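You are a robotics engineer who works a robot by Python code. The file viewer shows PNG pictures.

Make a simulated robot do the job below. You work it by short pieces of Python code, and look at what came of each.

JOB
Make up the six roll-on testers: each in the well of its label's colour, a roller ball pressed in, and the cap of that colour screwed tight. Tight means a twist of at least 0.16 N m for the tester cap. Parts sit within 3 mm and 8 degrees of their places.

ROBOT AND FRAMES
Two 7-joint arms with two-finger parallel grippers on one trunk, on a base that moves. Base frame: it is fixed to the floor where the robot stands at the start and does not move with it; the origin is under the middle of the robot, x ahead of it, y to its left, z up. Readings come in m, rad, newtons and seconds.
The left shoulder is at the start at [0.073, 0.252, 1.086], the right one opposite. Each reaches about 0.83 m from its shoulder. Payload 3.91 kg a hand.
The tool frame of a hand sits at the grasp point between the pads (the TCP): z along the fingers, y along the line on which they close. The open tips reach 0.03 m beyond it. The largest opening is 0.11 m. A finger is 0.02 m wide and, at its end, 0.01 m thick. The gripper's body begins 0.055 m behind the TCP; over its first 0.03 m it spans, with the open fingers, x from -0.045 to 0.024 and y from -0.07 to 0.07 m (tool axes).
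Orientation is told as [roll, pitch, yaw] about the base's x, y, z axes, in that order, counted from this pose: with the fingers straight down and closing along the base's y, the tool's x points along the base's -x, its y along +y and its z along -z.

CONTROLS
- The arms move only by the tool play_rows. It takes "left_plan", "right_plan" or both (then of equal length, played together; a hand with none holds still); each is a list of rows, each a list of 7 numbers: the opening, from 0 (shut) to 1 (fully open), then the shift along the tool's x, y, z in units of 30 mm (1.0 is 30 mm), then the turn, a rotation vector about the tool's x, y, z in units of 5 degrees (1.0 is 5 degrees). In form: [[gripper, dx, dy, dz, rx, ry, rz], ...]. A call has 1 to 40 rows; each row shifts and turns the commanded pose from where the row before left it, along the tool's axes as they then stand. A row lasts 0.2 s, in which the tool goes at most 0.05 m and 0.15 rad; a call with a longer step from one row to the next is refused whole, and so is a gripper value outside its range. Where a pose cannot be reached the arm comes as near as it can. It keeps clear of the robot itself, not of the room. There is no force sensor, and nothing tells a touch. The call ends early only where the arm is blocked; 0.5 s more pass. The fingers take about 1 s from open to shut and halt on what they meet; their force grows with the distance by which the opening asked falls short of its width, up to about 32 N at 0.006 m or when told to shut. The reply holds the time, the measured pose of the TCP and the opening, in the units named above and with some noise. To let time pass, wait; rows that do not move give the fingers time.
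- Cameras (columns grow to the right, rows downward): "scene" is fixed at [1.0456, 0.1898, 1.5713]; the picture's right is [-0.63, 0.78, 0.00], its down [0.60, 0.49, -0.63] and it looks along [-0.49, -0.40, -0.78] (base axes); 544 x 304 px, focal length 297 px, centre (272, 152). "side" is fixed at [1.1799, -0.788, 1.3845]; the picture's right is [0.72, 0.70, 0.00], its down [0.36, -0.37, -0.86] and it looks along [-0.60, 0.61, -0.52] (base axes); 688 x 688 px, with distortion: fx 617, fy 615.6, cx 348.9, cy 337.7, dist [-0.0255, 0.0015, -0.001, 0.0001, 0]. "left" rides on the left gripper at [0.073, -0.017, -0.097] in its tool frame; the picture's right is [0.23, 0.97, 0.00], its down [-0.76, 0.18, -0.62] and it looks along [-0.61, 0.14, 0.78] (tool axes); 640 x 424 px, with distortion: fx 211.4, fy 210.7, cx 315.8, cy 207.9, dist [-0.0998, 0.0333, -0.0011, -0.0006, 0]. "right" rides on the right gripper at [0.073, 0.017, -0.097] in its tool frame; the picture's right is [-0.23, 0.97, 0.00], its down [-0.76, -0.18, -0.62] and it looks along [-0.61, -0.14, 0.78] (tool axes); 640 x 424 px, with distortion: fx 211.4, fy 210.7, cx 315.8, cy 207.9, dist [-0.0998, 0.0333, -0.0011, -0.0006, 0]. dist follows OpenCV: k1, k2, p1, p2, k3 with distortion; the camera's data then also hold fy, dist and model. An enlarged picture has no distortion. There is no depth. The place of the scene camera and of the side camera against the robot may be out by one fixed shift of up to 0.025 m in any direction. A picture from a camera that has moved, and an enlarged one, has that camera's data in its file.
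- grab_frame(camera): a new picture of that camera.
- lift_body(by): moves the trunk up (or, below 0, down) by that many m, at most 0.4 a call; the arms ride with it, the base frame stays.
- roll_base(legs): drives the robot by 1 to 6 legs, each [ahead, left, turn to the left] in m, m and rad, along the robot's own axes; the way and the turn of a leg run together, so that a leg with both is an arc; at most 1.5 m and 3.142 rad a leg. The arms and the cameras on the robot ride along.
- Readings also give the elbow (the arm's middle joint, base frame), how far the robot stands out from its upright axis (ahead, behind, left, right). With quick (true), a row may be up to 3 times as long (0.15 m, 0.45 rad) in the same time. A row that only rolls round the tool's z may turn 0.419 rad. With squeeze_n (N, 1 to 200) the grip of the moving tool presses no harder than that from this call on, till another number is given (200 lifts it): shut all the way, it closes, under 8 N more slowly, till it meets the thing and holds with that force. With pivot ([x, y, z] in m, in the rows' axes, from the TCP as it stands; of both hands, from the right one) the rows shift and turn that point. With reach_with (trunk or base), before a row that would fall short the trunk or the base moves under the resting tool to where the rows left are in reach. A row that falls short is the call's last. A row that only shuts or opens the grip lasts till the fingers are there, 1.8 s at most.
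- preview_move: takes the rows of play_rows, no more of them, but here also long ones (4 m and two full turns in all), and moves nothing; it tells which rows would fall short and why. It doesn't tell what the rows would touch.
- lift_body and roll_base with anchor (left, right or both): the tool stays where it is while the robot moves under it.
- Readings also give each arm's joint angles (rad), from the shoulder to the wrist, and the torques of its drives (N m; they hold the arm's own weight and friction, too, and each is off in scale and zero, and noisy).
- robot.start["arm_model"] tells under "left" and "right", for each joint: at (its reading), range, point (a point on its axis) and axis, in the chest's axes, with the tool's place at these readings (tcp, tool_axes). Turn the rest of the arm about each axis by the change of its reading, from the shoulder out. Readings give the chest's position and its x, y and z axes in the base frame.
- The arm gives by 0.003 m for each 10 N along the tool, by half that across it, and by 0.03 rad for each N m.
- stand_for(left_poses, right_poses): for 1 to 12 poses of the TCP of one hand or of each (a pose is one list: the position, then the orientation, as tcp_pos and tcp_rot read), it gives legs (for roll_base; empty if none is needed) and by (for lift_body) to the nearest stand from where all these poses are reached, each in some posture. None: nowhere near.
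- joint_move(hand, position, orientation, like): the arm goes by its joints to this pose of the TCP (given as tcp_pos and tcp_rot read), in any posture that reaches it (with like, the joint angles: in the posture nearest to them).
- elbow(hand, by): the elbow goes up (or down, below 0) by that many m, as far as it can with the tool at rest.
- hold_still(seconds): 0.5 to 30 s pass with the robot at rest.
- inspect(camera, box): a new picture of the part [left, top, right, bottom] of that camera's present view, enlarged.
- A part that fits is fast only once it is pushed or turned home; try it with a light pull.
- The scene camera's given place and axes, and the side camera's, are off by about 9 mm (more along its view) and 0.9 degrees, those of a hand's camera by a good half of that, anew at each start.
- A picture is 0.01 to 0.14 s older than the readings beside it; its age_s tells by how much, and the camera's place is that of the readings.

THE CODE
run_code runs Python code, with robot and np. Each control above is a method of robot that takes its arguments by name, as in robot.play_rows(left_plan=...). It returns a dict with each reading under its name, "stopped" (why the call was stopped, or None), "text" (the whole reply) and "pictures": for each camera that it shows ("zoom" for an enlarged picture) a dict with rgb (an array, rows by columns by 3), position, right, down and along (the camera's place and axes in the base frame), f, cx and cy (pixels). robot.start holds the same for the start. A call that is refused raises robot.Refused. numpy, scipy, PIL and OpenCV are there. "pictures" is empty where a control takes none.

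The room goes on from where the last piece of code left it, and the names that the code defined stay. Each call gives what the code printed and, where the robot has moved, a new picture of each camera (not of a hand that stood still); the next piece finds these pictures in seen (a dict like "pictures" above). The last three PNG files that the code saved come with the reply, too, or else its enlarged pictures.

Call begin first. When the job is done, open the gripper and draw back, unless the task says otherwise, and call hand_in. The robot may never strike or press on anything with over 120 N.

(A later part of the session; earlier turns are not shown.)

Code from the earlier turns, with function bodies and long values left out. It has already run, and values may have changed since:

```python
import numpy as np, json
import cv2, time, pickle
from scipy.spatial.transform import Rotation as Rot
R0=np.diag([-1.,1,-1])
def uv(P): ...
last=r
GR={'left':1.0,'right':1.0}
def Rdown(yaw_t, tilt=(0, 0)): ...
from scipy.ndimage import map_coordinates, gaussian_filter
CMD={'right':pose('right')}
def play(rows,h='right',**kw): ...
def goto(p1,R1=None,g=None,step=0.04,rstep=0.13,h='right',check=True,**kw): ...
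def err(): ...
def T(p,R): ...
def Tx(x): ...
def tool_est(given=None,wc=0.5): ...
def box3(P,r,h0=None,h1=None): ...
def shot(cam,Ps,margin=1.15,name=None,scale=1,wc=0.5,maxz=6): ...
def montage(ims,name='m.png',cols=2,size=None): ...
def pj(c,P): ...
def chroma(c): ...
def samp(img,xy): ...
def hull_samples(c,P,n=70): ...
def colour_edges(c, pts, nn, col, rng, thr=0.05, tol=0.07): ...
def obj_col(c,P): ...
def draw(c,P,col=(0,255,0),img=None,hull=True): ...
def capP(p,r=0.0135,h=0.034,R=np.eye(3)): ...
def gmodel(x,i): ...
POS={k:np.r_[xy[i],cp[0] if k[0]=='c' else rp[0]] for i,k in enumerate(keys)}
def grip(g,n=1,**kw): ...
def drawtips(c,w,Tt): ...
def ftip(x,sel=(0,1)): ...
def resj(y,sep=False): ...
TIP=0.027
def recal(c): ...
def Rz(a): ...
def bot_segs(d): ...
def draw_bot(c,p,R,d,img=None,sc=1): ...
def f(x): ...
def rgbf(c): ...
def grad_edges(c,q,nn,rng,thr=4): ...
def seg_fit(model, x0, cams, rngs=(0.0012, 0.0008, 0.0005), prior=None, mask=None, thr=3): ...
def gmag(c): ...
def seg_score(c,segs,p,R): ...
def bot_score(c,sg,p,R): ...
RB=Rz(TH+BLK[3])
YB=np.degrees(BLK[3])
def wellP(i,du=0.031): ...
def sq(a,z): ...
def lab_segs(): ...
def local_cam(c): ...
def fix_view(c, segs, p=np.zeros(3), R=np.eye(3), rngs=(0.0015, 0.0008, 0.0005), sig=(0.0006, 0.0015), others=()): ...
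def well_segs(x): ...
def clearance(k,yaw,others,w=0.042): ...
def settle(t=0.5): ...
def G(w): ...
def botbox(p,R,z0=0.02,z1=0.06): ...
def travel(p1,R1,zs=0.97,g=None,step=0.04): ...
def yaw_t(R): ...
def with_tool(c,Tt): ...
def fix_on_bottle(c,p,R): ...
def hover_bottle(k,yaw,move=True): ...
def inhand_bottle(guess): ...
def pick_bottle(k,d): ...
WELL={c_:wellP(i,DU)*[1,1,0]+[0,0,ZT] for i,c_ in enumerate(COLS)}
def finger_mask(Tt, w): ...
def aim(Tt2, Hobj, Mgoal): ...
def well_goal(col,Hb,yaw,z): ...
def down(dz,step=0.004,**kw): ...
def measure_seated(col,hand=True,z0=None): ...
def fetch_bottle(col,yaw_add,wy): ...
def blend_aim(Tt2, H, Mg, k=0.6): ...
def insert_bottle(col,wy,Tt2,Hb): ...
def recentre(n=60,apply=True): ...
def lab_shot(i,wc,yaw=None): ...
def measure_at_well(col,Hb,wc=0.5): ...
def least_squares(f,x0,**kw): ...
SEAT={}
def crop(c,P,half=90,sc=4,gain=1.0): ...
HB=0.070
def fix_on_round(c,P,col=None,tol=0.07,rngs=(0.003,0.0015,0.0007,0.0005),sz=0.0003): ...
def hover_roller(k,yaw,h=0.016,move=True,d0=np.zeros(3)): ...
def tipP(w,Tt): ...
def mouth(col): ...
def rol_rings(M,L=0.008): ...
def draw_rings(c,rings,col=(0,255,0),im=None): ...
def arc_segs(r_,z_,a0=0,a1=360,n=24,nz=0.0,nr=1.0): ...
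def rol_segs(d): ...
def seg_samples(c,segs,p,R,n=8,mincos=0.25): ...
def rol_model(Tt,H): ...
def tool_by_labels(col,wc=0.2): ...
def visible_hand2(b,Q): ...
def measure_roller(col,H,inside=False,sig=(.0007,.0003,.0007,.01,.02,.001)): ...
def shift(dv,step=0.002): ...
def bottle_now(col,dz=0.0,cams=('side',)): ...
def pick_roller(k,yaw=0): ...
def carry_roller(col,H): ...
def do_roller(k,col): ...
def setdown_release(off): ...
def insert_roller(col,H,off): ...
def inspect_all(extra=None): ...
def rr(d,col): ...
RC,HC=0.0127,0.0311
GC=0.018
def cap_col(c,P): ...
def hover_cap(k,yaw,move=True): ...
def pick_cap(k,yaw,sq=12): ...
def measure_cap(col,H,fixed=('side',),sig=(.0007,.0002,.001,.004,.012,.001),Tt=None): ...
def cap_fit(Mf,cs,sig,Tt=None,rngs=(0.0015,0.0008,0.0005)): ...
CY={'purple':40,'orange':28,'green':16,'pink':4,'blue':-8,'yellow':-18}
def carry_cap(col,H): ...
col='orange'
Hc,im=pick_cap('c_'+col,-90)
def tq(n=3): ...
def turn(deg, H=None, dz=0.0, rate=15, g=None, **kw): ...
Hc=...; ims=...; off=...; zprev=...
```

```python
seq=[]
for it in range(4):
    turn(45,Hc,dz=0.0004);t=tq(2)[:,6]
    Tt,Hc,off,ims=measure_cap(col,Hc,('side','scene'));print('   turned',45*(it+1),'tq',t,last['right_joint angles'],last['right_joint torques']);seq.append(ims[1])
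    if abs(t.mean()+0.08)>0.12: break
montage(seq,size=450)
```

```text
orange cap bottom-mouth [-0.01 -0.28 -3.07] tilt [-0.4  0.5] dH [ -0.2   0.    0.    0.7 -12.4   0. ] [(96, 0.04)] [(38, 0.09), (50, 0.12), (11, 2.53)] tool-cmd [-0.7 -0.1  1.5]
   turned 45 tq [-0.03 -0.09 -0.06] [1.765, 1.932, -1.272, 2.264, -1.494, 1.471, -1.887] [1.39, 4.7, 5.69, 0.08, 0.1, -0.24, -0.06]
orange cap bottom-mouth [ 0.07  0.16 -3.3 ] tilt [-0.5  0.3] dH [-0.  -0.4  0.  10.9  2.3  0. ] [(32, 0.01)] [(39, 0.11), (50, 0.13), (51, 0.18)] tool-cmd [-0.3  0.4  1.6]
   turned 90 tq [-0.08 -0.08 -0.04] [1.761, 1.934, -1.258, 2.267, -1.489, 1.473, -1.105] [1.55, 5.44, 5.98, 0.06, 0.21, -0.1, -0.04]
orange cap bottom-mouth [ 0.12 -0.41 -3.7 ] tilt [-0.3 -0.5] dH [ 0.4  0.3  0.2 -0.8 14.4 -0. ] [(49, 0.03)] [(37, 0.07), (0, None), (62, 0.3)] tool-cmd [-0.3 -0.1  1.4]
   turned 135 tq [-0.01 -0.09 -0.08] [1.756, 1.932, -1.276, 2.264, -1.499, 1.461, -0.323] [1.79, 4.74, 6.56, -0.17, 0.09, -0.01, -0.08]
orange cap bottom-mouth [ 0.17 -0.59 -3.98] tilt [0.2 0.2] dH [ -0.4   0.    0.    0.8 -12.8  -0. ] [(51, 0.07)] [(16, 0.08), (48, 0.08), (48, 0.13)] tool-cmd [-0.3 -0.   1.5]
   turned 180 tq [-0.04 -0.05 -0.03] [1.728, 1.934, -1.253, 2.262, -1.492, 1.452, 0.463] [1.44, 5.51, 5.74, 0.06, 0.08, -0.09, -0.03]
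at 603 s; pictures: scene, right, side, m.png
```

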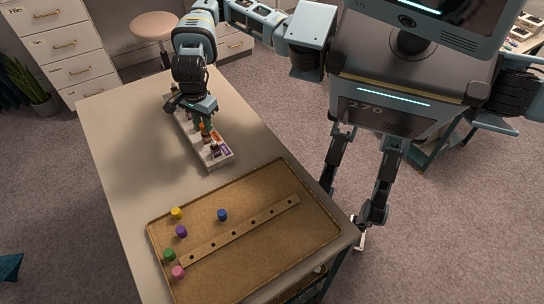

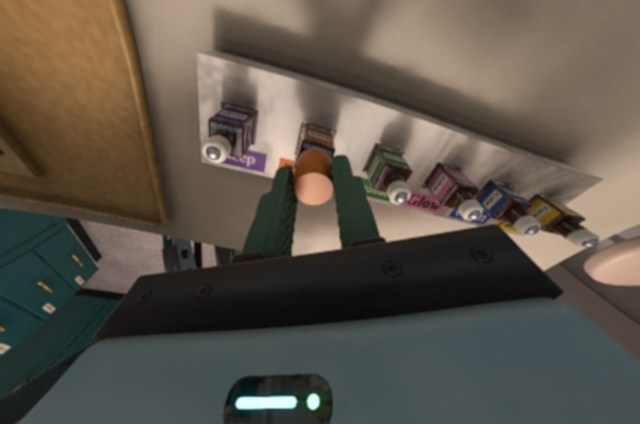

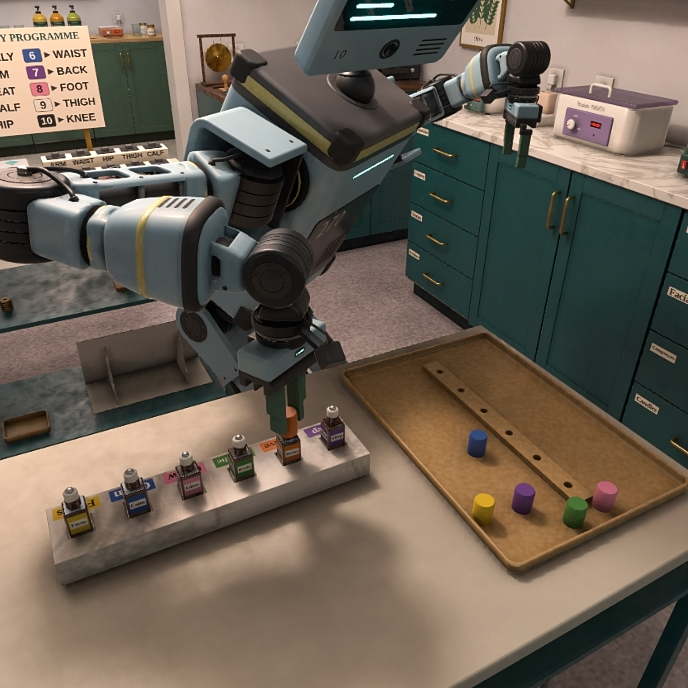

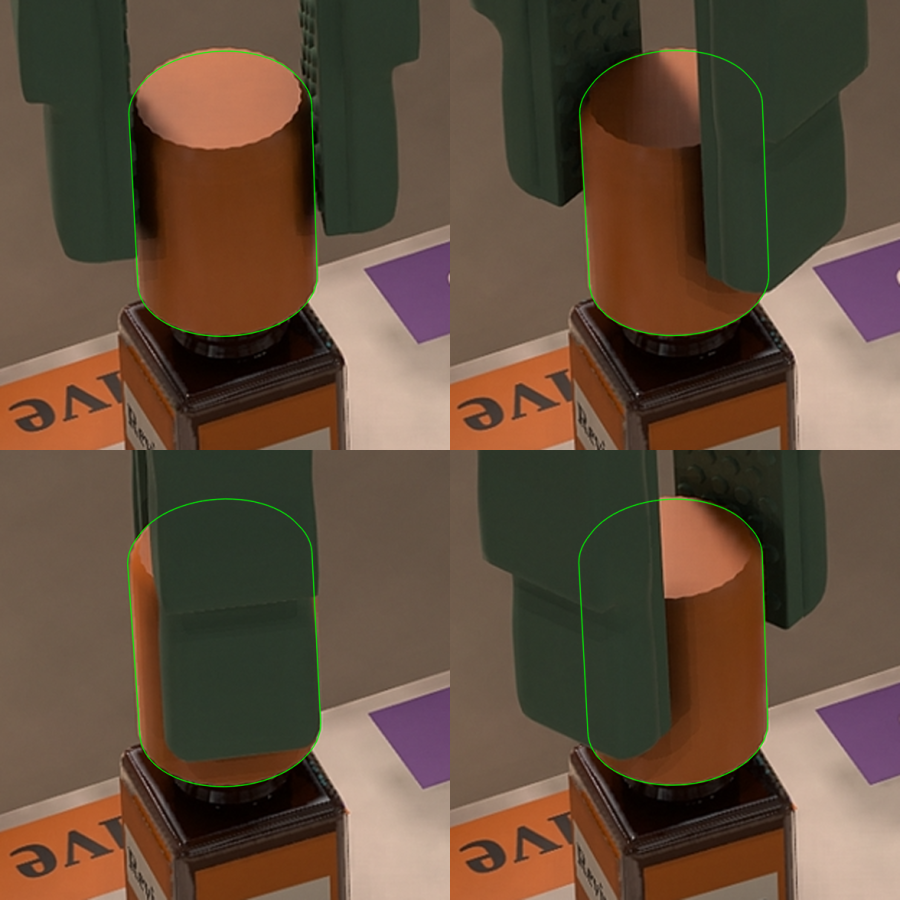

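```python
seq=[];tot=180
for it in range(6):
    if last['right_joint angles'][6]>2.5: break
    turn(22.5,Hc,dz=0.00016,rate=12);t=tq(2)[:,6];tot+=22.5
    Tt,Hc,off,ims=measure_cap(col,Hc,('side','scene'));print('   turned',tot,'tq',t,last['right_joint angles'][6],'bottle',np.round(bottle_now(col)[0]*1000,1));seq.append(ims[1])
    if abs(t.mean()+0.08)>0.2: break
montage(seq,size=400,cols=3)
```

```text
orange cap bottom-mouth [-0.17 -0.61 -4.38] tilt [0.5 0.2] dH [-0.3 -0.1  0.4  0.5 -5.9  0. ] [(55, 0.08)] [(19, 0.05), (46, 0.08), (0, None)] tool-cmd [-0.8 -0.3  0.9]
   turned 202.5 tq [-0.02 -0.06 -0.04] 0.859 bottle [  7.   -3.6   6.9 -13.5   5.8  -8. ]
orange cap bottom-mouth [ 1.16 -1.21 -3.12] tilt [-0.2  0.1] dH [-0.8  0.1  1.1  0.7 17.6 -0. ] [(56, 0.03)] [(40, 0.27), (47, 0.2), (13, 1.39)] tool-cmd [-0.6 -0.6  1.2]
   turned 225.0 tq [-0.06 -0.14 -0.08] 1.244 bottle [  0.2  -0.6   0.1 -12.1  -3.8  -3.7]
orange cap bottom-mouth [ 0.11 -0.48 -4.58] tilt [-0.   0.3] dH [ 1.2 -0.1 -1.4 -1.  -1.7  0. ] [(49, 0.03)] [(41, 0.03), (49, 0.09), (0, None)] tool-cmd [-0.6 -0.6  1.3]
   turned 247.5 tq [-0.07 -0.1  -0.06] 1.637 bottle [  8.   -4.1   8.2 -16.3  10.1  -7. ]
orange cap bottom-mouth [-0.13 -0.45 -4.88] tilt [-0.2  0.2] dH [ 0.   0.1 -0.1 -3.5  4.8  0. ] [(55, 0.04)] [(41, 0.04), (50, 0.13), (52, 0.2)] tool-cmd [-0.9 -0.7  1.2]
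   turned 270.0 tq [-0.05 -0.08 -0.06] 2.03 bottle [  7.6  -3.9   7.7 -15.4   7.4  -8.7]
orange cap bottom-mouth [ 0.09 -0.08 -4.94] tilt [-0.2  0.6] dH [ 0.   0.  -0.1  0.1  2.4 -0. ] [(27, 0.02)] [(39, 0.07), (0, None), (59, 0.14)] tool-cmd [-0.6 -0.   1.5]
   turned 292.5 tq [-0.03 -0.09 -0.05] 2.429 bottle [  0.   -1.7   0.2 -39.5   1.4  -1.1]
orange cap bottom-mouth [ 0.39 -0.4  -5.05] tilt [0.2 0.3] dH [-0.1 -0.2 -0.   0.2 -3.2 -0. ] [(64, 0.02)] [(34, 0.08), (0, None), (66, 0.32)] tool-cmd [-0.2 -0.5  1.6]
   turned 315.0 tq [-0.11 -0.03 -0.07] 2.817 bottle [  0.   -1.6   0.4 -33.9   6.4  -3.6]
at 614 s; pictures: scene, right, side, m.png
```

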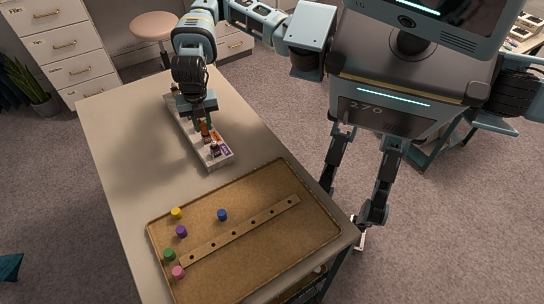

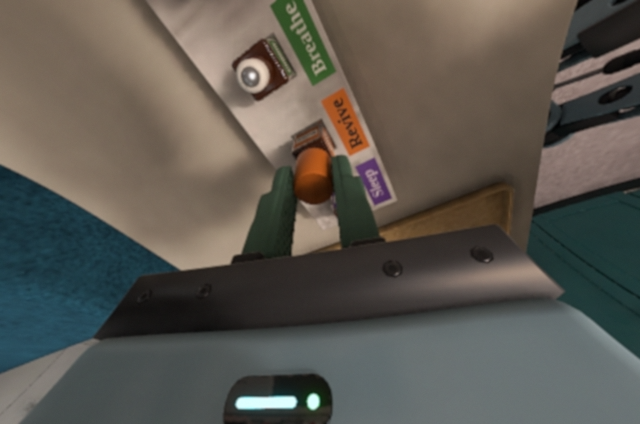

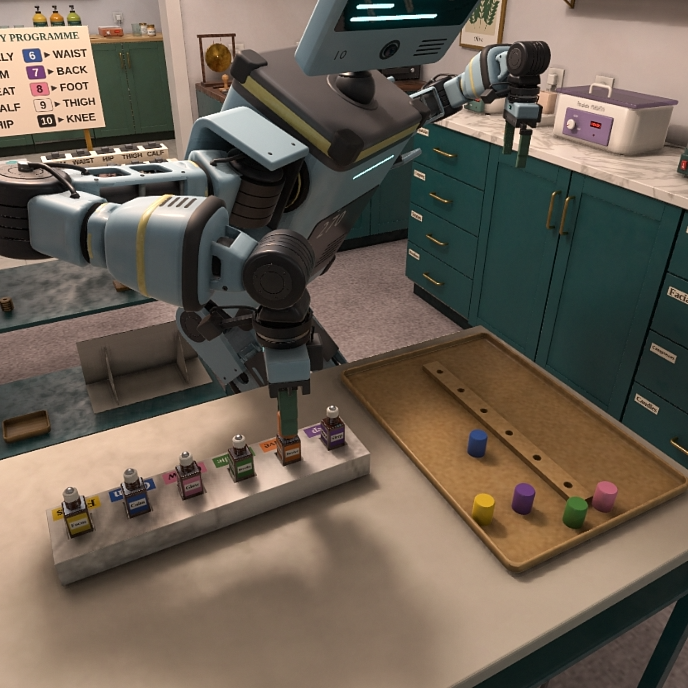

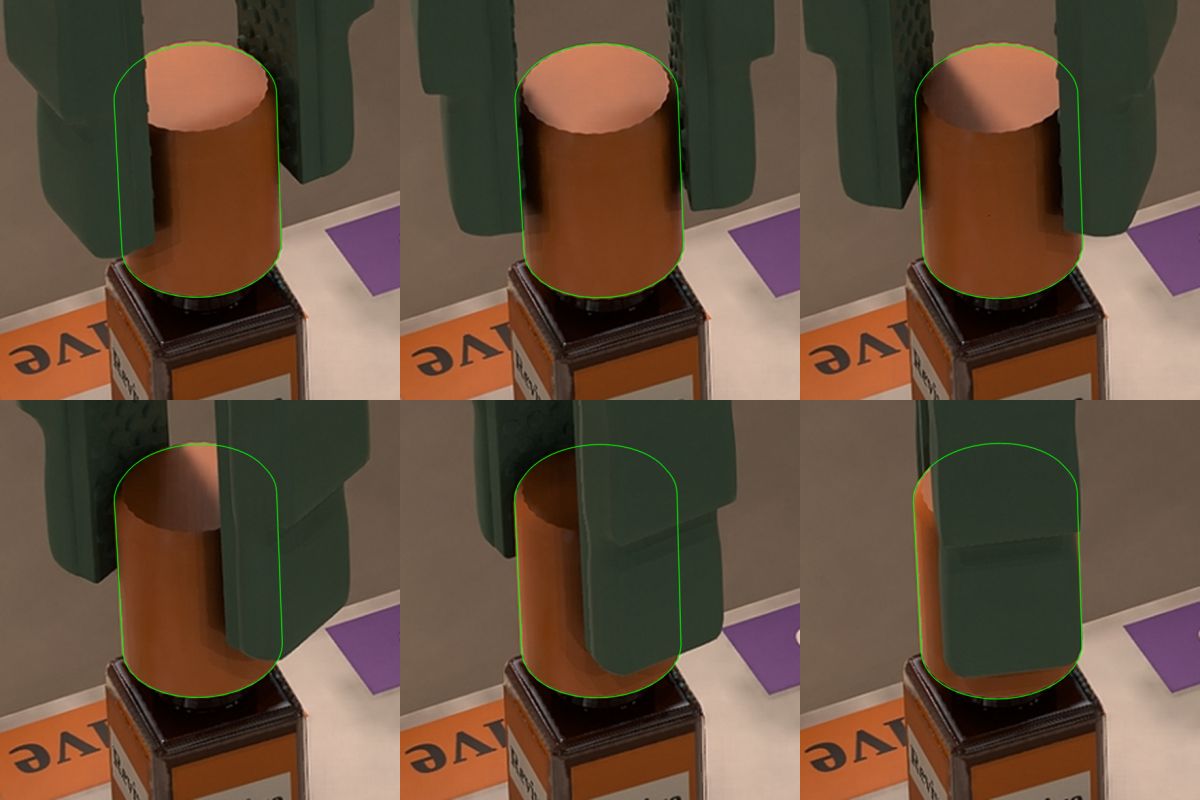

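```python
def cap_fixed(col,z):
    # the cap's and the bottle's pose from the fixed cameras, fingers open or away
    S_=SEAT[col];M0=T(S_[:3,3]+S_[:3,2]*(HB+z+HC),S_[:3,:3]);bx=box3(M0[:3,3],0.016,-0.06,0.004);cs=[shot(c,bx) for c in('side','scene')]
    return M0,cs
def rewind(col,deg,z,sq):
    grip(G(0.038));turn(-deg,None,dz=-0.0012,rate=22);settle()
    S_=SEAT[col];top=S_[:3,3]+S_[:3,2]*(HB+z+HC);top[:2]=(top[:2]+WELL[col][:2])/2
    for it in range(4):
        Tt,el=tool_by_labels(col);o=Tt[:3,3]-(top+[0,0,TIP-GC]);print('  regrip tool-goal',np.round(uv(o)*1000,2))
        if np.abs(o[:2]).max()<0.0007 and abs(o[2])<0.002: break
        shift(-o*0.7);settle()
    w=grip(0,squeeze_n=sq);w=grip(0,2);print('width',w)
    H=T([-(o@Tt[:3,0]),0,TIP-GC+o[2]],R0.copy())
    return measure_cap(col,H,('side','scene'))
Tt,Hc,off,ims=rewind(col,315,off[2],12);print(last['right_joint angles'],tq()[:,6])
down(0.001);seq=[]
for it in range(14):
    if last['right_joint angles'][6]>2.5: break
    turn(22.5,None,dz=0.00017,rate=12);t=tq(2)[:,6];tot+=22.5
    print('   turned',tot,'tq',t,last['right_joint angles'][6],err())
    if abs(t.mean()+0.08)>0.1: break
Tt,Hc,off,ims=measure_cap(col,Hc,('side','scene'));montage(ims,size=450,cols=3)
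```

```text
regrip tool-goal [-0.2   0.82  0.86]
  regrip tool-goal [-0.18  0.87  0.82]
  regrip tool-goal [0.72 0.28 0.81]
  regrip tool-goal [ 0.09 -0.55 -0.2 ]
width 0.0246
orange cap bottom-mouth [-0.15 -0.88 -5.21] tilt [-0.1  0. ] dH [-0.3  0.  -0.2 -1.   1.  -0. ] [(96, 0.04)] [(32, 0.03), (46, 0.11), (49, 0.16)] tool-cmd [-0.5  0.5  1.4]
[1.759, 1.937, -1.257, 2.265, -1.487, 1.475, -2.681] [-0.06 -0.06 -0.05 -0.05]
   turned 337.5 tq [-0.02 -0.09 -0.04] -2.283 (array([-1.3, -0.4,  1.6]), array([-1. , -0.1, -3.4]))
   turned 360.0 tq [-0.03 -0.06 -0.03] -1.892 (array([-1.3, -0.3,  1.7]), array([-1.5, -1.6,  0.3]))
   turned 382.5 tq [ 0.   -0.03 -0.07] -1.496 (array([-0.6,  0.1,  1.1]), array([-0.5, -2.2, -3. ]))
   turned 405.0 tq [-0.05 -0.06 -0.06] -1.107 (array([-0.6,  0.2,  1. ]), array([-1.7, -1. ,  0.7]))
   turned 427.5 tq [ 0.   -0.03 -0.1 ] -0.71 (array([-0.8,  0.1,  1.1]), array([-2.9, -1.3, -2.6]))
   turned 450.0 tq [-0.04 -0.04 -0.05] -0.326 (array([-1. ,  0.4,  2.5]), array([ 3.2,  0.1, -0.9]))
   turned 472.5 tq [-0.04 -0.07 -0.05] 0.068 (array([-1.3,  0.4,  2.5]), array([ 1.7, -2.6,  0.8]))
   turned 495.0 tq [-0.03 -0.07 -0.02] 0.466 (array([-1.4,  0.5,  2.5]), array([ 1.9, -3.5, -0.5]))
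   turned 517.5 tq [-0.03 -0.02 -0.02] 0.857 (array([-0.6,  0.8,  2.3]), array([ 2.3, -2.8,  0. ]))
   turned 540.0 tq [-0.01 -0.06 -0.07] 1.255 (array([-0.6,  0.8,  2.1]), array([ 3.8, -1.1, -6.3]))
   turned 562.5 tq [-0.01 -0.07 -0.06] 1.641 (array([-0.3,  0.7,  2.1]), array([ 2.8,  0.3, -2.6]))
   turned 585.0 tq [-0.01 -0.04 -0.06] 2.035 (array([-0.7,  0.8,  1.8]), array([ 1.4, -0.4, -0.9]))
   turned 607.5 tq [-0.01 -0.07 -0.06] 2.429 (array([-0.6,  0.9,  1.7]), array([ 2. ,  0.2, -4.2]))
   turned 630.0 tq [-0.03 -0.06 -0.06] 2.822 (array([-0.8,  1. ,  1.7]), array([ 0.8, -4.4,  1.5]))
orange cap bottom-mouth [ 0.11 -0.76 -7.84] tilt [-0.3 -0.1] dH [-0.1 -0.2  0.1 -0.5 -2.6 -0. ] [(63, 0.02)] [(30, 0.1), (1, 0.34), (69, 0.32)] tool-cmd [-0.5  0.7  2.1]
at 651 s; pictures: scene, right, side, m.png
```

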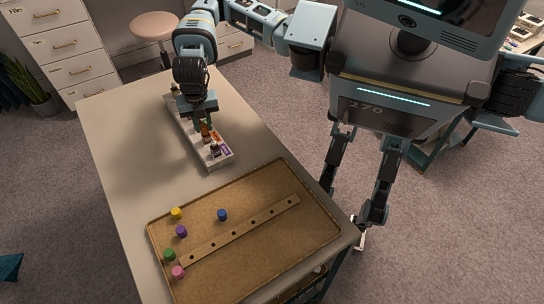

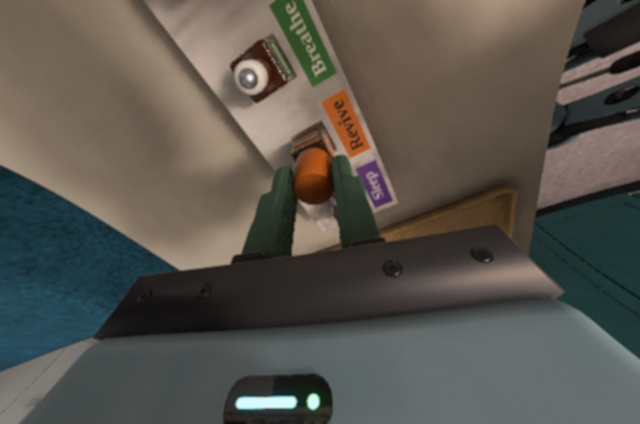

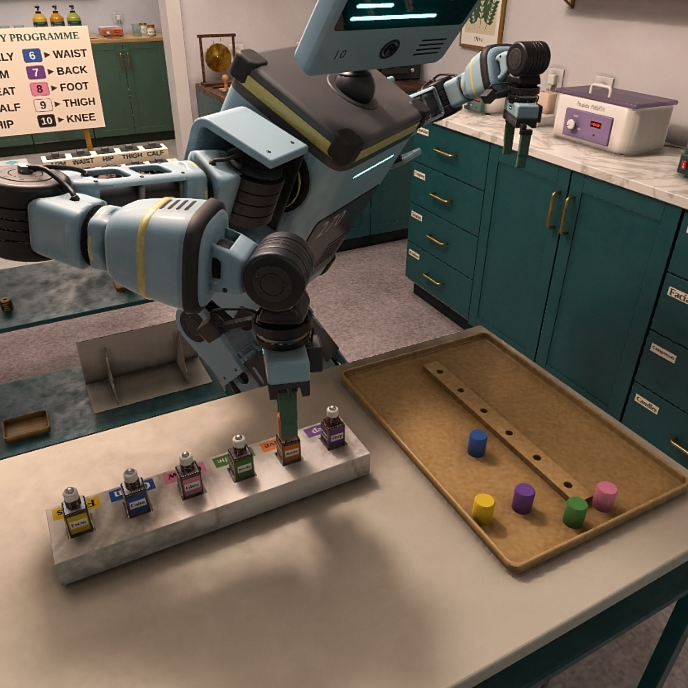

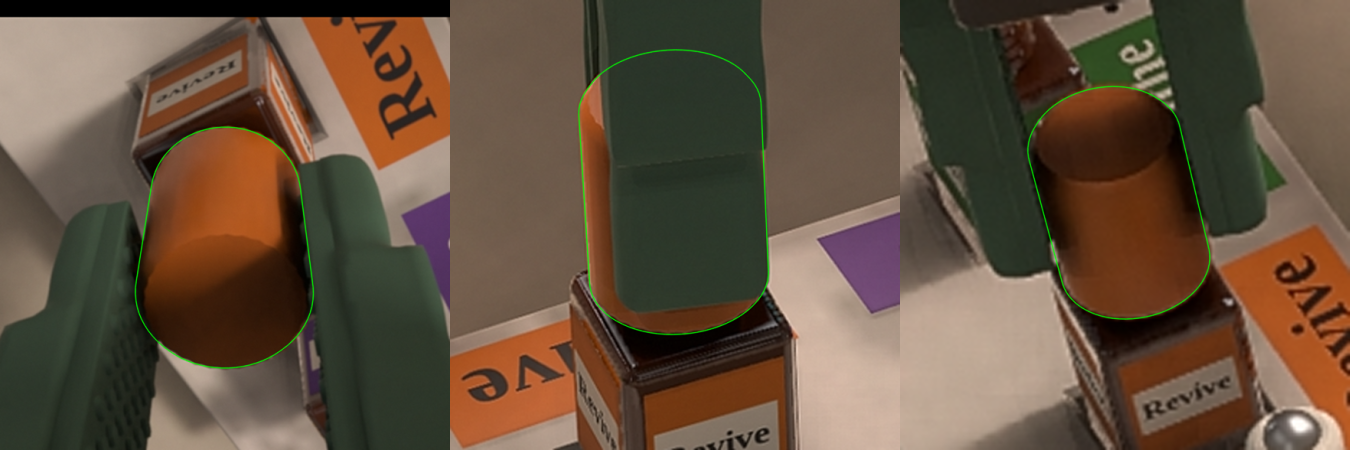

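```python
Tt,Hc,off,ims=rewind(col,315,off[2],12);print(last['right_joint angles'],tq()[:,6])
down(0.001);seq=[]
for it in range(14):
    if last['right_joint angles'][6]>2.5: break
    turn(22.5,None,dz=0.00017,rate=12);t=tq(2)[:,6];tot+=22.5
    print('   turned',tot,'tq',t,last['right_joint angles'][6],err())
    if abs(t.mean()+0.06)>0.08: break
Tt,Hc,off,ims=measure_cap(col,Hc,('side','scene'));montage(ims,size=450,cols=3)
```

```text
regrip tool-goal [ 0.52 -0.49 -0.25]
width 0.0248
orange cap bottom-mouth [ 0.13 -0.83 -7.76] tilt [-0. -0.] dH [-0.1  0.1  0.1 -1.7 -1.8 -0. ] [(96, 0.05)] [(31, 0.06), (45, 0.06), (49, 0.11)] tool-cmd [0.1 0.6 0.7]
[1.782, 1.927, -1.3, 2.262, -1.508, 1.468, -2.681] [-0.1  -0.04 -0.05 -0.04]
   turned 652.5 tq [ 0.    0.01 -0.07] -2.286 (array([-0.2,  0.6, -0.3]), array([1. , 0.1, 0.6]))
   turned 675.0 tq [-0.06 -0.12 -0.04] -1.894 (array([-0.4,  0.3, -0.2]), array([ 3. , -4. , -0.7]))
   turned 697.5 tq [ 0.01 -0.05 -0.02] -1.496 (array([-0.1,  0.7, -0.4]), array([-1.1, -3. ,  0. ]))
   turned 720.0 tq [-0.04 -0.03 -0.05] -1.108 (array([0.9, 0.5, 1.4]), array([-3. , -2.8,  0.7]))
   turned 742.5 tq [-0.13 -0.11 -0.08] -0.716 (array([0.7, 0.5, 1.4]), array([ 0. ,  0. , -1.6]))
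   turned 765.0 tq [-0.01 -0.01 -0.08] -0.325 (array([0.5, 0.5, 1.3]), array([ 0.4, -2.2,  1.1]))
   turned 787.5 tq [-0.03 -0.07 -0.06] 0.077 (array([0.8, 0.7, 0.9]), array([ 0.6,  0.8, -4.2]))
   turned 810.0 tq [-0.05 -0.05 -0.1 ] 0.466 (array([0.6, 0.9, 1. ]), array([-1.2, -4.1,  0.5]))
   turned 832.5 tq [-0.05 -0.03 -0.06] 0.848 (array([1.1, 0.6, 0.9]), array([4.6, 3.6, 1. ]))
   turned 855.0 tq [-0.04 -0.05 -0.05] 1.241 (array([1.3, 0.7, 0.9]), array([1.6, 5.8, 0.7]))
   turned 877.5 tq [-0.02 -0.05 -0.05] 1.635 (array([ 0.2, -0.3,  1.3]), array([ 6.6, -1.4, -2.6]))
   turned 900.0 tq [-0.07 -0.05 -0.05] 2.033 (array([0.4, 0.2, 1.1]), array([ 4. ,  1.1, -0.9]))
   turned 922.5 tq [ 0.   -0.06 -0.04] 2.429 (array([0.5, 0.2, 1.1]), array([ 2. ,  0.2, -2.2]))
   turned 945.0 tq [-0.07 -0.1  -0.04] 2.819 (array([ 0.1, -0.3,  1.3]), array([ 3.8, -1.1,  0.5]))
orange cap bottom-mouth [ -0.19  -1.2  -10.17] tilt [-0.4 -0.9] dH [ -0.1  -0.2  -0.1   0.2 -11.9  -0. ] [(62, 0.02)] [(29, 0.07), (0, None), (69, 0.27)] tool-cmd [-0.7  0.1  1.8]
at 685 s; pictures: scene, side, m.png
```

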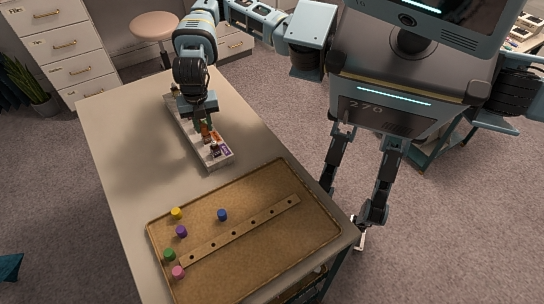

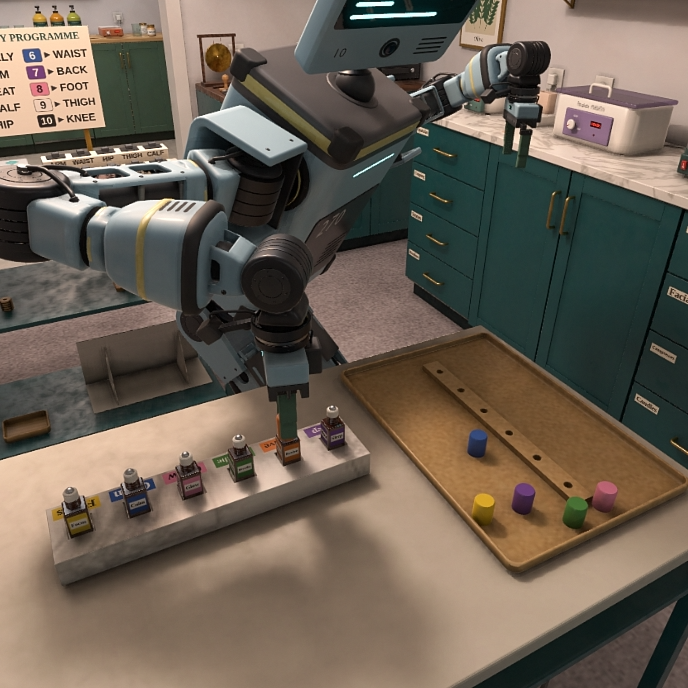

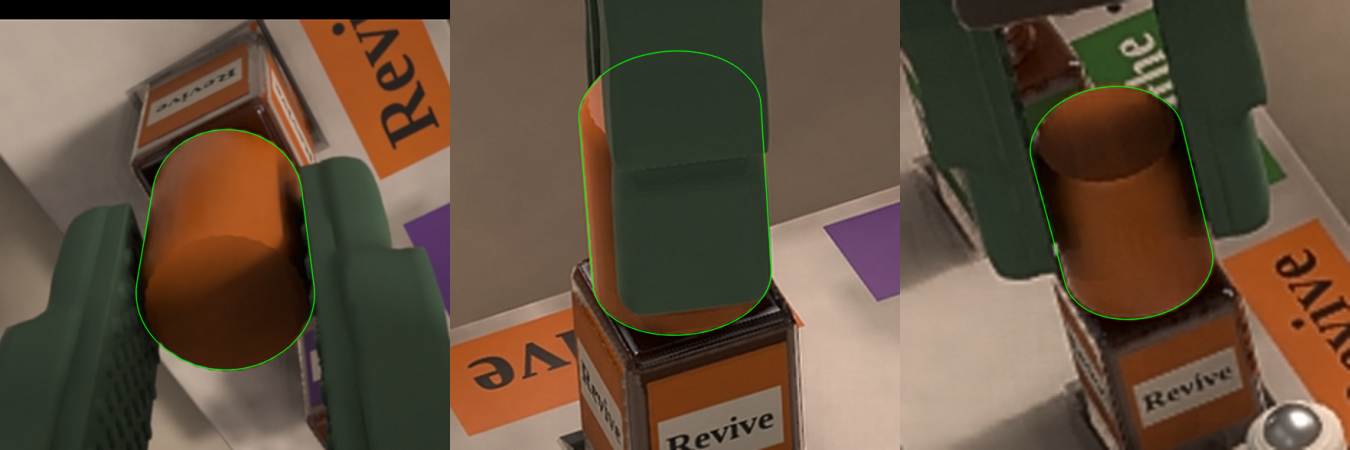

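```python
Tt,Hc,off,ims=rewind(col,315,off[2],12);print(last['right_joint angles'],tq()[:,6])
down(0.0007);seq=[]
for it in range(20):
    if last['right_joint angles'][6]>2.5: break
    turn(15,None,dz=0.00011,rate=8);t=tq(2)[:,6];tot+=15
    print('   turned',tot,'tq',t,last['right_joint angles'][6],err())
    if abs(t.mean()+0.06)>0.07: break
Tt,Hc,off,ims=measure_cap(col,Hc,('side','scene'));montage(ims,size=450,cols=3)
```

```text
regrip tool-goal [-0.26 -0.82  0.04]
  regrip tool-goal [-0.22 -0.88  0.03]
  regrip tool-goal [ 0.38 -0.02  0.04]
width 0.0247
orange cap bottom-mouth [ -0.29  -0.17 -10.31] tilt [-0.4  0.3] dH [  0.1   0.1  -0.1 -12.2  -4.2  -0. ] [(96, 0.05)] [(32, 0.06), (47, 0.07), (49, 0.15)] tool-cmd [-0.9  0.2  0.9]
[1.772, 1.923, -1.318, 2.264, -1.52, 1.449, -2.674] [-0.05 -0.04 -0.08 -0.1 ]
   turned 960.0 tq [-0.1  -0.06 -0.05] -2.41 (array([ 0.2, -0.2,  0.7]), array([ 2.9,  0.7, -2.3]))
   turned 975.0 tq [ 0.01 -0.07 -0.06] -2.155 (array([ 0.2, -0.3,  0.8]), array([ 7. , -1.1,  4.5]))
   turned 990.0 tq [-0.03 -0.02 -0.06] -1.887 (array([0.5, 0.1, 0.8]), array([ 0.7, -1.2,  1.3]))
   turned 1005.0 tq [-0.07 -0.08 -0.04] -1.625 (array([ 0.1, -0.2,  1. ]), array([ 0. ,  0. , -0.9]))
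   turned 1020.0 tq [-0.03 -0.08 -0.02] -1.365 (array([ 0.2, -0.3,  1. ]), array([ 1.5,  2.8, -3.1]))
   turned 1035.0 tq [-0.07 -0.01 -0.09] -1.1 (array([-0.1, -0.1,  1. ]), array([-2.2, -0.1,  0.7]))
   turned 1050.0 tq [-0.01 -0.01 -0.08] -0.84 (array([-0.2, -0.6,  0.9]), array([ 0.2, -1. , -1.5]))
   turned 1065.0 tq [ 0.02 -0.01  0.01] -0.578 (array([-0.5, -0.6,  1.6]), array([-1. , -2. , -0.7]))
   turned 1080.0 tq [ 0.03 -0.02  0.  ] -0.319 (array([-0.4,  0.3, -0.7]), array([2.5, 1.4, 2.1]))
   turned 1095.0 tq [0.04 0.01 0.02] -0.061 (array([-0.2,  0.7, -1.1]), array([ 1.2, -1.9,  7.9]))
orange cap bottom-mouth [ 0.8   1.07 -9.53] tilt [-1.3 -0.5] dH [-0.  -0.7  3.1 26.6 21.8  0. ] [(46, 0.02)] [(35, 0.21), (6, 0.25), (62, 0.19)] tool-cmd [-0.3  0.5  0.3]
at 716 s; pictures: scene, right, side, m.png
```

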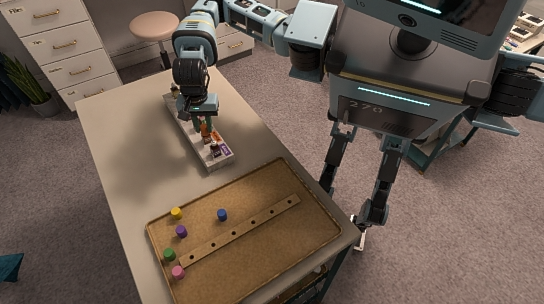

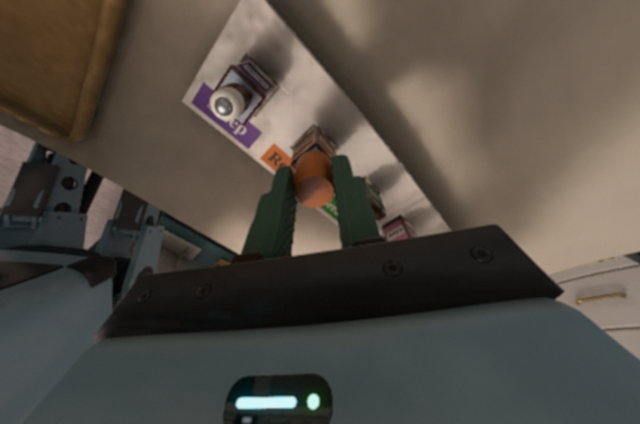

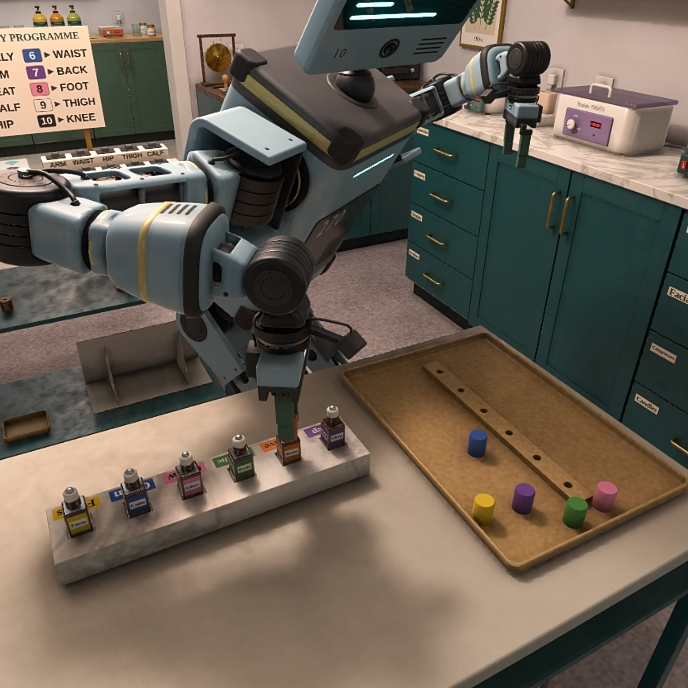

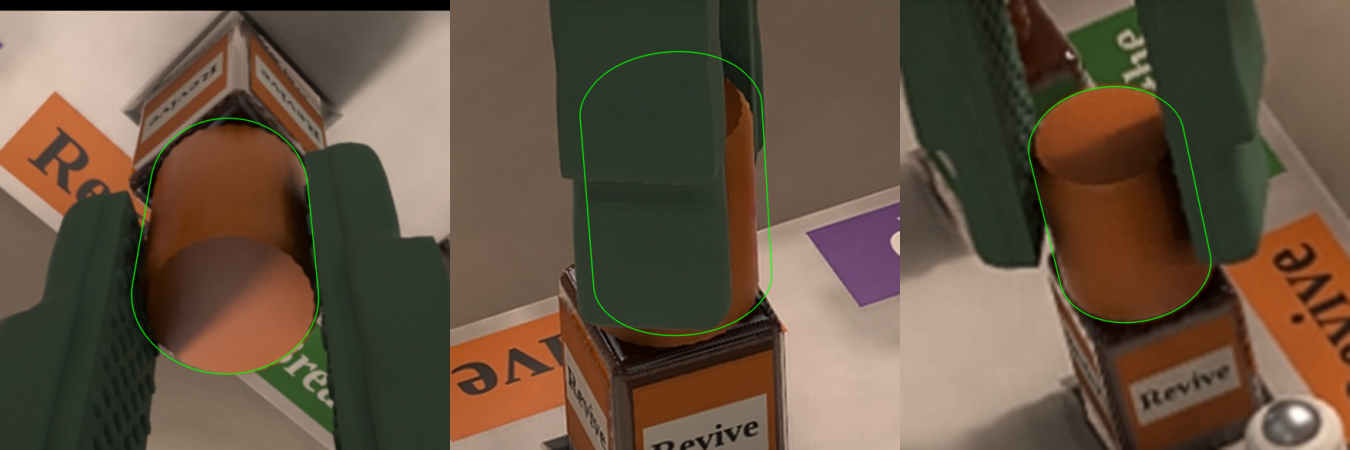

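```python
grip(G(0.038));turn(-105,None,dz=-0.0012,rate=22);settle();print(tq(5)[:,6])
def regrip(col,z,sq,gc=None):
    gc=GC if gc is None else gc
    S_=SEAT[col];top=S_[:3,3]+S_[:3,2]*(HB+z+HC);top[:2]=(top[:2]+WELL[col][:2])/2
    for it in range(4):
        Tt,el=tool_by_labels(col);o=Tt[:3,3]-(top+[0,0,TIP-gc]);print('  regrip tool-goal',np.round(uv(o)*1000,2))
        if np.abs(o[:2]).max()<0.0008 and abs(o[2])<0.002: break
        shift(-o*0.7);settle()
    w=grip(0,squeeze_n=sq);w=grip(0,2);print('width',w)
    return T([-(o@Tt[:3,0]),0,TIP-gc+o[2]],R0.copy())
H=regrip(col,-0.0113,200);Tt,Hc,off,ims=measure_cap(col,H,('side','scene'));seq=[ims[1]];print(tq(3)[:,6])
for it in range(5):
    turn(8,None,rate=4);t=tq(3)[:,6];tot+=8
    print('   turned',tot,'tq',t,last['right_joint angles'][6],err(),last['right_grip_width'])
Tt,Hc,off,ims=measure_cap(col,Hc,('side','scene'));montage(seq+ims,size=450,cols=2)
```

```text
[-0.04 -0.08 -0.06 -0.07 -0.06 -0.08]
  regrip tool-goal [-0.07  0.24 -0.31]
width 0.0244
orange cap bottom-mouth [  0.16  -0.31 -11.44] tilt [-0.6  0.1] dH [ -0.1  -0.1  -0.2  -0.8 -12.2  -0. ] [(96, 0.04)] [(39, 0.07), (47, 0.11), (11, 2.48)] tool-cmd [-0.8  0.   0.1]
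[-0.06 -0.09 -0.08 -0.09]
   turned 1103.0 tq [0.14 0.1  0.06 0.13] -1.758 (array([-0.3, -0.6, -0.7]), array([-0.4, -0.9,  9.9])) 0.0243
   turned 1111.0 tq [0.15 0.16 0.11 0.12] -1.618 (array([-0.2, -0.5, -0.7]), array([-3.4,  2.1, 12.6])) 0.0243
   turned 1119.0 tq [0.18 0.14 0.17 0.19] -1.477 (array([ 0.1, -0.5, -0.8]), array([-5.1,  1.7, 11.2])) 0.0246
   turned 1127.0 tq [0.19 0.12 0.15 0.13] -1.332 (array([-1. ,  0.9, -1.7]), array([ 0.7, -0.7,  5.8])) 0.0244
   turned 1135.0 tq [0.08 0.02 0.03 0.01] -1.196 (array([-0.9, -0.4, -1.1]), array([ 0.6, -0.8,  6.5])) 0.0244
orange cap bottom-mouth [ -0.14  -0.67 -11.57] tilt [-0. -0.] dH [-0.  -0.  -0.2  1.3 12.1  0. ] [(32, 0.01)] [(34, 0.19), (50, 0.07), (48, 0.19)] tool-cmd [-0.7 -0.4  0.1]
at 735 s; pictures: scene, right, side, m.png
```

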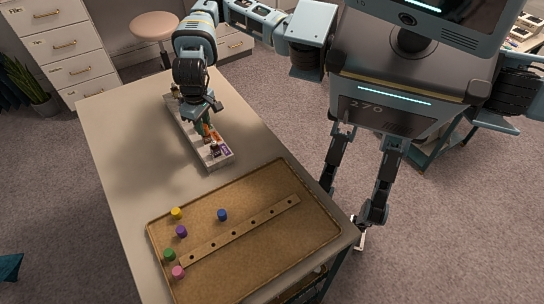

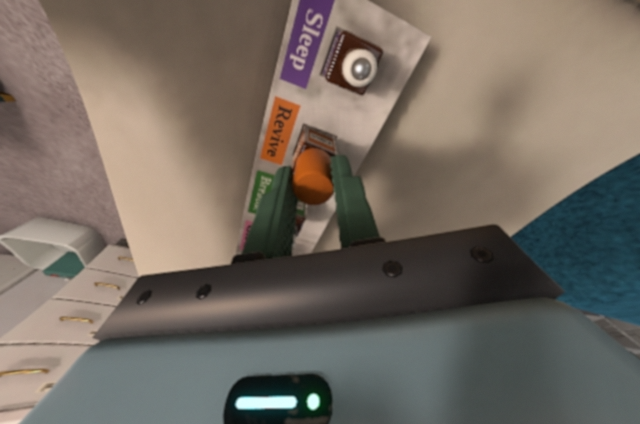

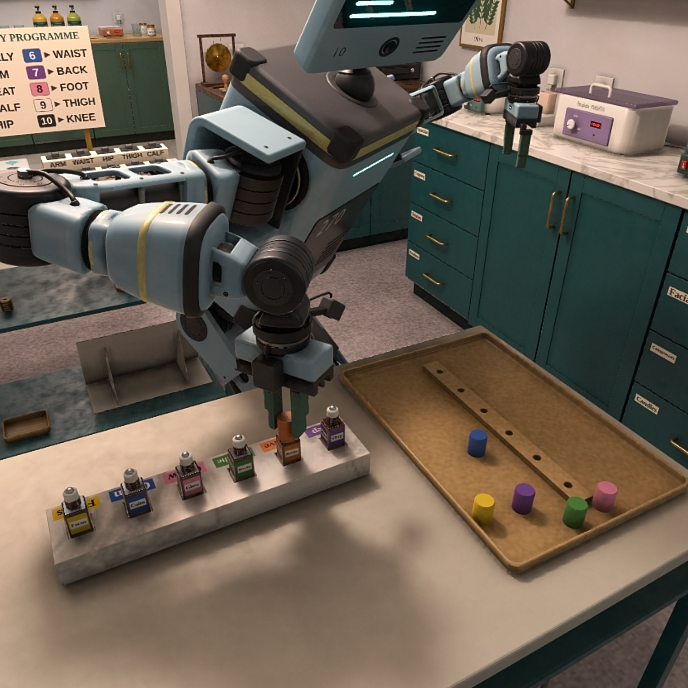

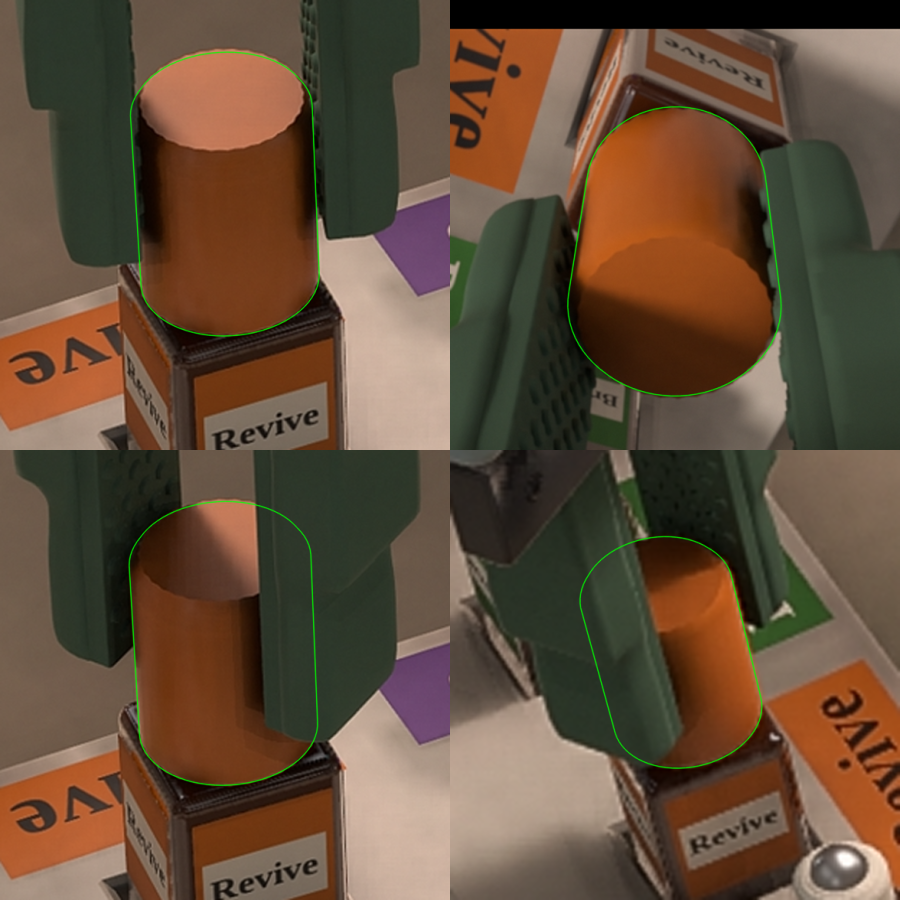

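```python
def rib_profile(c,M,a):
    # radius of the top face's outline against world angle a
    rs=np.linspace(0.0108,0.0135,55);P=M[:3,3]+(np.cos(a)[:,None,None]*np.array([1,0,0])+np.sin(a)[:,None,None]*np.array([0,1,0]))*rs[None,:,None]
    P[...,2]-=((P-M[:3,3])@M[:3,2])
    I=samp(rgbf(c),pj(c,P));g=np.linalg.norm(np.gradient(gaussian_filter(I,(1,1.5,0)),axis=1),axis=2)**3
    return (g*rs).sum(1)/g.sum(1),I
def rib_phase(c,M,n=None,span=55):
    v=c['position']-M[:3,3];a0=np.arctan2(v[1],v[0]);a=a0+np.radians(np.linspace(-span,span,220));r_,I=rib_profile(c,M,a)
    r_=r_-np.polyval(np.polyfit(a-a0,r_,4),a-a0);w=np.hanning(len(a))
    if n is None: return [(n_,round(abs((r_*w*np.exp(-1j*n_*a)).sum())/w.sum()*2e3,3)) for n_ in range(16,50,2)],I
    z=(r_*w*np.exp(-1j*n*a)).sum()/w.sum()*2e3;return round(float(np.degrees(-np.angle(z))/n),2),round(abs(z),3)
M=Tt@Hc;c=with_tool(shot('right',box3(M[:3,3],0.014,-0.002,0.002),wc=0.2),Tt);sp,I=rib_phase(c,M);print(sp)
cs=shot('side',box3(M[:3,3],0.014));sp,I2=rib_phase(cs,M,span=40);print(sp)
montage([c['rgb'],cv2.resize(I.transpose(1,0,2).astype(np.uint8),(640,160)),cv2.resize(I2.transpose(1,0,2).astype(np.uint8),(640,160))],cols=1)
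print(tq(6)[:,6])
```

```text
[(16, np.float64(0.022)), (18, np.float64(0.031)), (20, np.float64(0.035)), (22, np.float64(0.077)), (24, np.float64(0.062)), (26, np.float64(0.027)), (28, np.float64(0.022)), (30, np.float64(0.07)), (32, np.float64(0.156)), (34, np.float64(0.141)), (36, np.float64(0.033)), (38, np.float64(0.06)), (40, np.float64(0.079)), (42, np.float64(0.058)), (44, np.float64(0.025)), (46, np.float64(0.053)), (48, np.float64(0.055))]
[(16, np.float64(0.187)), (18, np.float64(0.23)), (20, np.float64(0.231)), (22, np.float64(0.188)), (24, np.float64(0.119)), (26, np.float64(0.064)), (28, np.float64(0.053)), (30, np.float64(0.049)), (32, np.float64(0.032)), (34, np.float64(0.059)), (36, np.float64(0.105)), (38, np.float64(0.124)), (40, np.float64(0.109)), (42, np.float64(0.082)), (44, np.float64(0.083)), (46, np.float64(0.097)), (48, np.float64(0.095))]
[0.01 0.02 0.03 0.05 0.04 0.01 0.03]
at 738 s; pictures: scene, side, m.png
```

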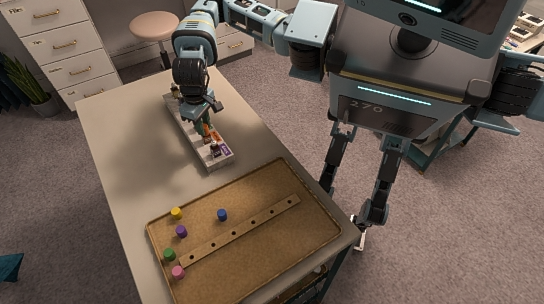

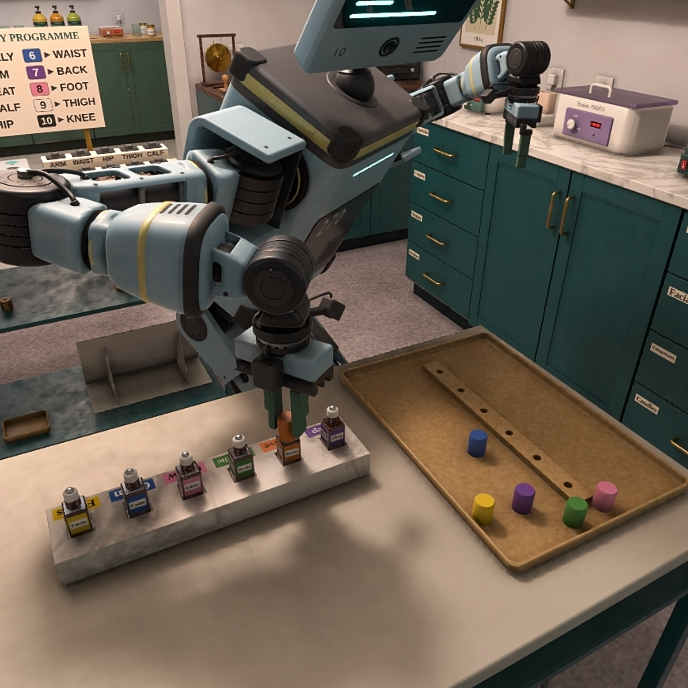

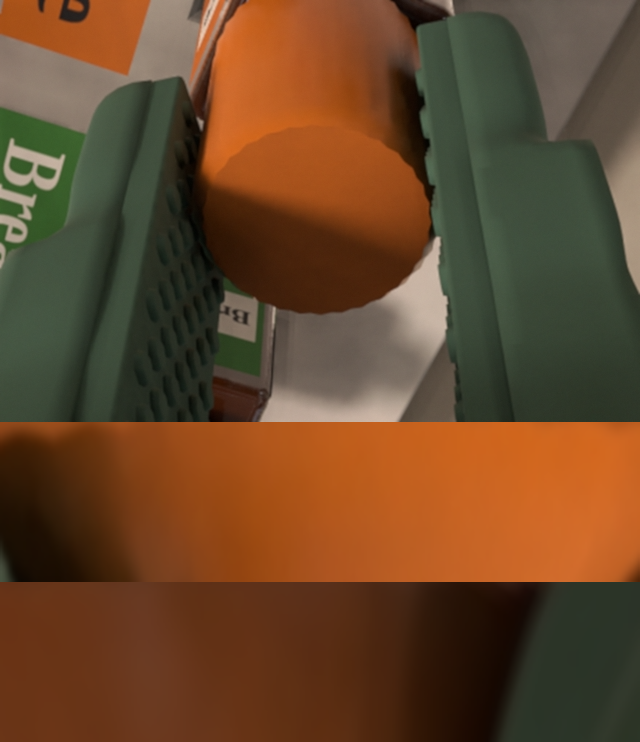

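```python
def rib_strip(c,M,a,rs):
    P=M[:3,3]+(np.cos(a)[:,None,None]*np.array([1,0,0])+np.sin(a)[:,None,None]*np.array([0,1,0]))*rs[None,:,None]
    return samp(rgbf(c),pj(c,P))
a=np.radians(np.arange(0,360,0.3));rs=np.linspace(0.009,0.0145,110)
montage([rib_strip(x_,M,a,rs).transpose(1,0,2).astype(np.uint8) for x_ in(c,cs)],cols=1)
for x_ in(c,cs): v=x_['position']-M[:3,3];print(np.degrees(np.arctan2(v[1],v[0]))%360/0.3)
```

```text
307.5181287768678
1070.8323373211706
at 738 s; pictures: m.png
```

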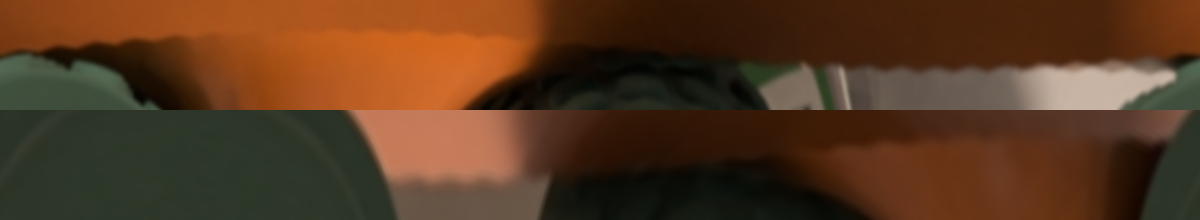

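```python
def rib(H):
    c=shot('right',box3((tool_est(None,0.3)@H)[:3,3],0.014,-0.002,0.002),wc=0.3);M=c['tool']@H;out=[]
    v=c['position']-M[:3,3];a0=np.arctan2(v[1],v[0])
    for ac,r0,r1 in((a0+np.pi,0.0108,0.0138),(a0,0.009,0.0122)):
        a=ac+np.radians(np.linspace(-45,45,200));rs=np.linspace(r0,r1,64);I=rib_strip(c,M,a,rs)
        g=np.linalg.norm(np.gradient(gaussian_filter(I,(1,1.5,0)),axis=1),axis=2)**3;r_=(g*rs).sum(1)/g.sum(1)
        r_=r_-np.polyval(np.polyfit(a-ac,r_,4),a-ac);w=np.hanning(len(a));z=(r_*w*np.exp(-1j*30*a)).sum()/w.sum()*2e3
        out.append((round(float(np.degrees(np.angle(z))/30)%12,1),round(float(abs(z)),2)))
    return out   # clockwise angle of the cap, modulo 12 degrees
print(rib(Hc))
for it in range(10):
    turn(3,None,rate=3);t=tq(2)[:,6];tot+=3
    print('   turned',tot,'tq',t,round(t.mean()+0.07,2),'lag',err()[1][2],last['right_grip_width'],rib(Hc))
```

```text
[(11.0, 0.02), (1.9, 0.08)]
   turned 1138.0 tq [0.12 0.08 0.07] 0.16 lag 7.8 0.0244 [(0.7, 0.05), (1.0, 0.07)]
   turned 1141.0 tq [0.12 0.1  0.12] 0.18 lag 9.2 0.0244 [(11.7, 0.05), (0.2, 0.04)]
   turned 1144.0 tq [0.23 0.18 0.17] 0.26 lag 11.5 0.0243 [(11.8, 0.06), (1.4, 0.1)]
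   turned 1147.0 tq [0.16 0.18 0.21] 0.25 lag 15.9 0.0243 [(1.0, 0.01), (1.5, 0.13)]
   turned 1150.0 tq [0.19 0.11 0.12] 0.21 lag 9.2 0.0245 [(0.9, 0.03), (2.6, 0.11)]
   turned 1153.0 tq [0.1  0.14 0.11] 0.19 lag 9.6 0.0244 [(7.8, 0.0), (1.2, 0.07)]
   turned 1156.0 tq [0.1  0.08 0.09] 0.16 lag 6.0 0.0244 [(11.3, 0.01), (0.7, 0.08)]
   turned 1159.0 tq [0.15 0.08 0.08] 0.17 lag 8.3 0.0244 [(8.0, 0.02), (0.5, 0.07)]
   turned 1162.0 tq [0.14 0.12 0.13] 0.2 lag 10.7 0.0243 [(6.5, 0.01), (0.5, 0.07)]
   turned 1165.0 tq [0.23 0.14 0.21] 0.26 lag 14.1 0.0241 [(7.0, 0.01), (1.0, 0.06)]
at 753 s; pictures: scene, right, side, 1635_zoom.png, 1639_zoom.png, 1643_zoom.png
```

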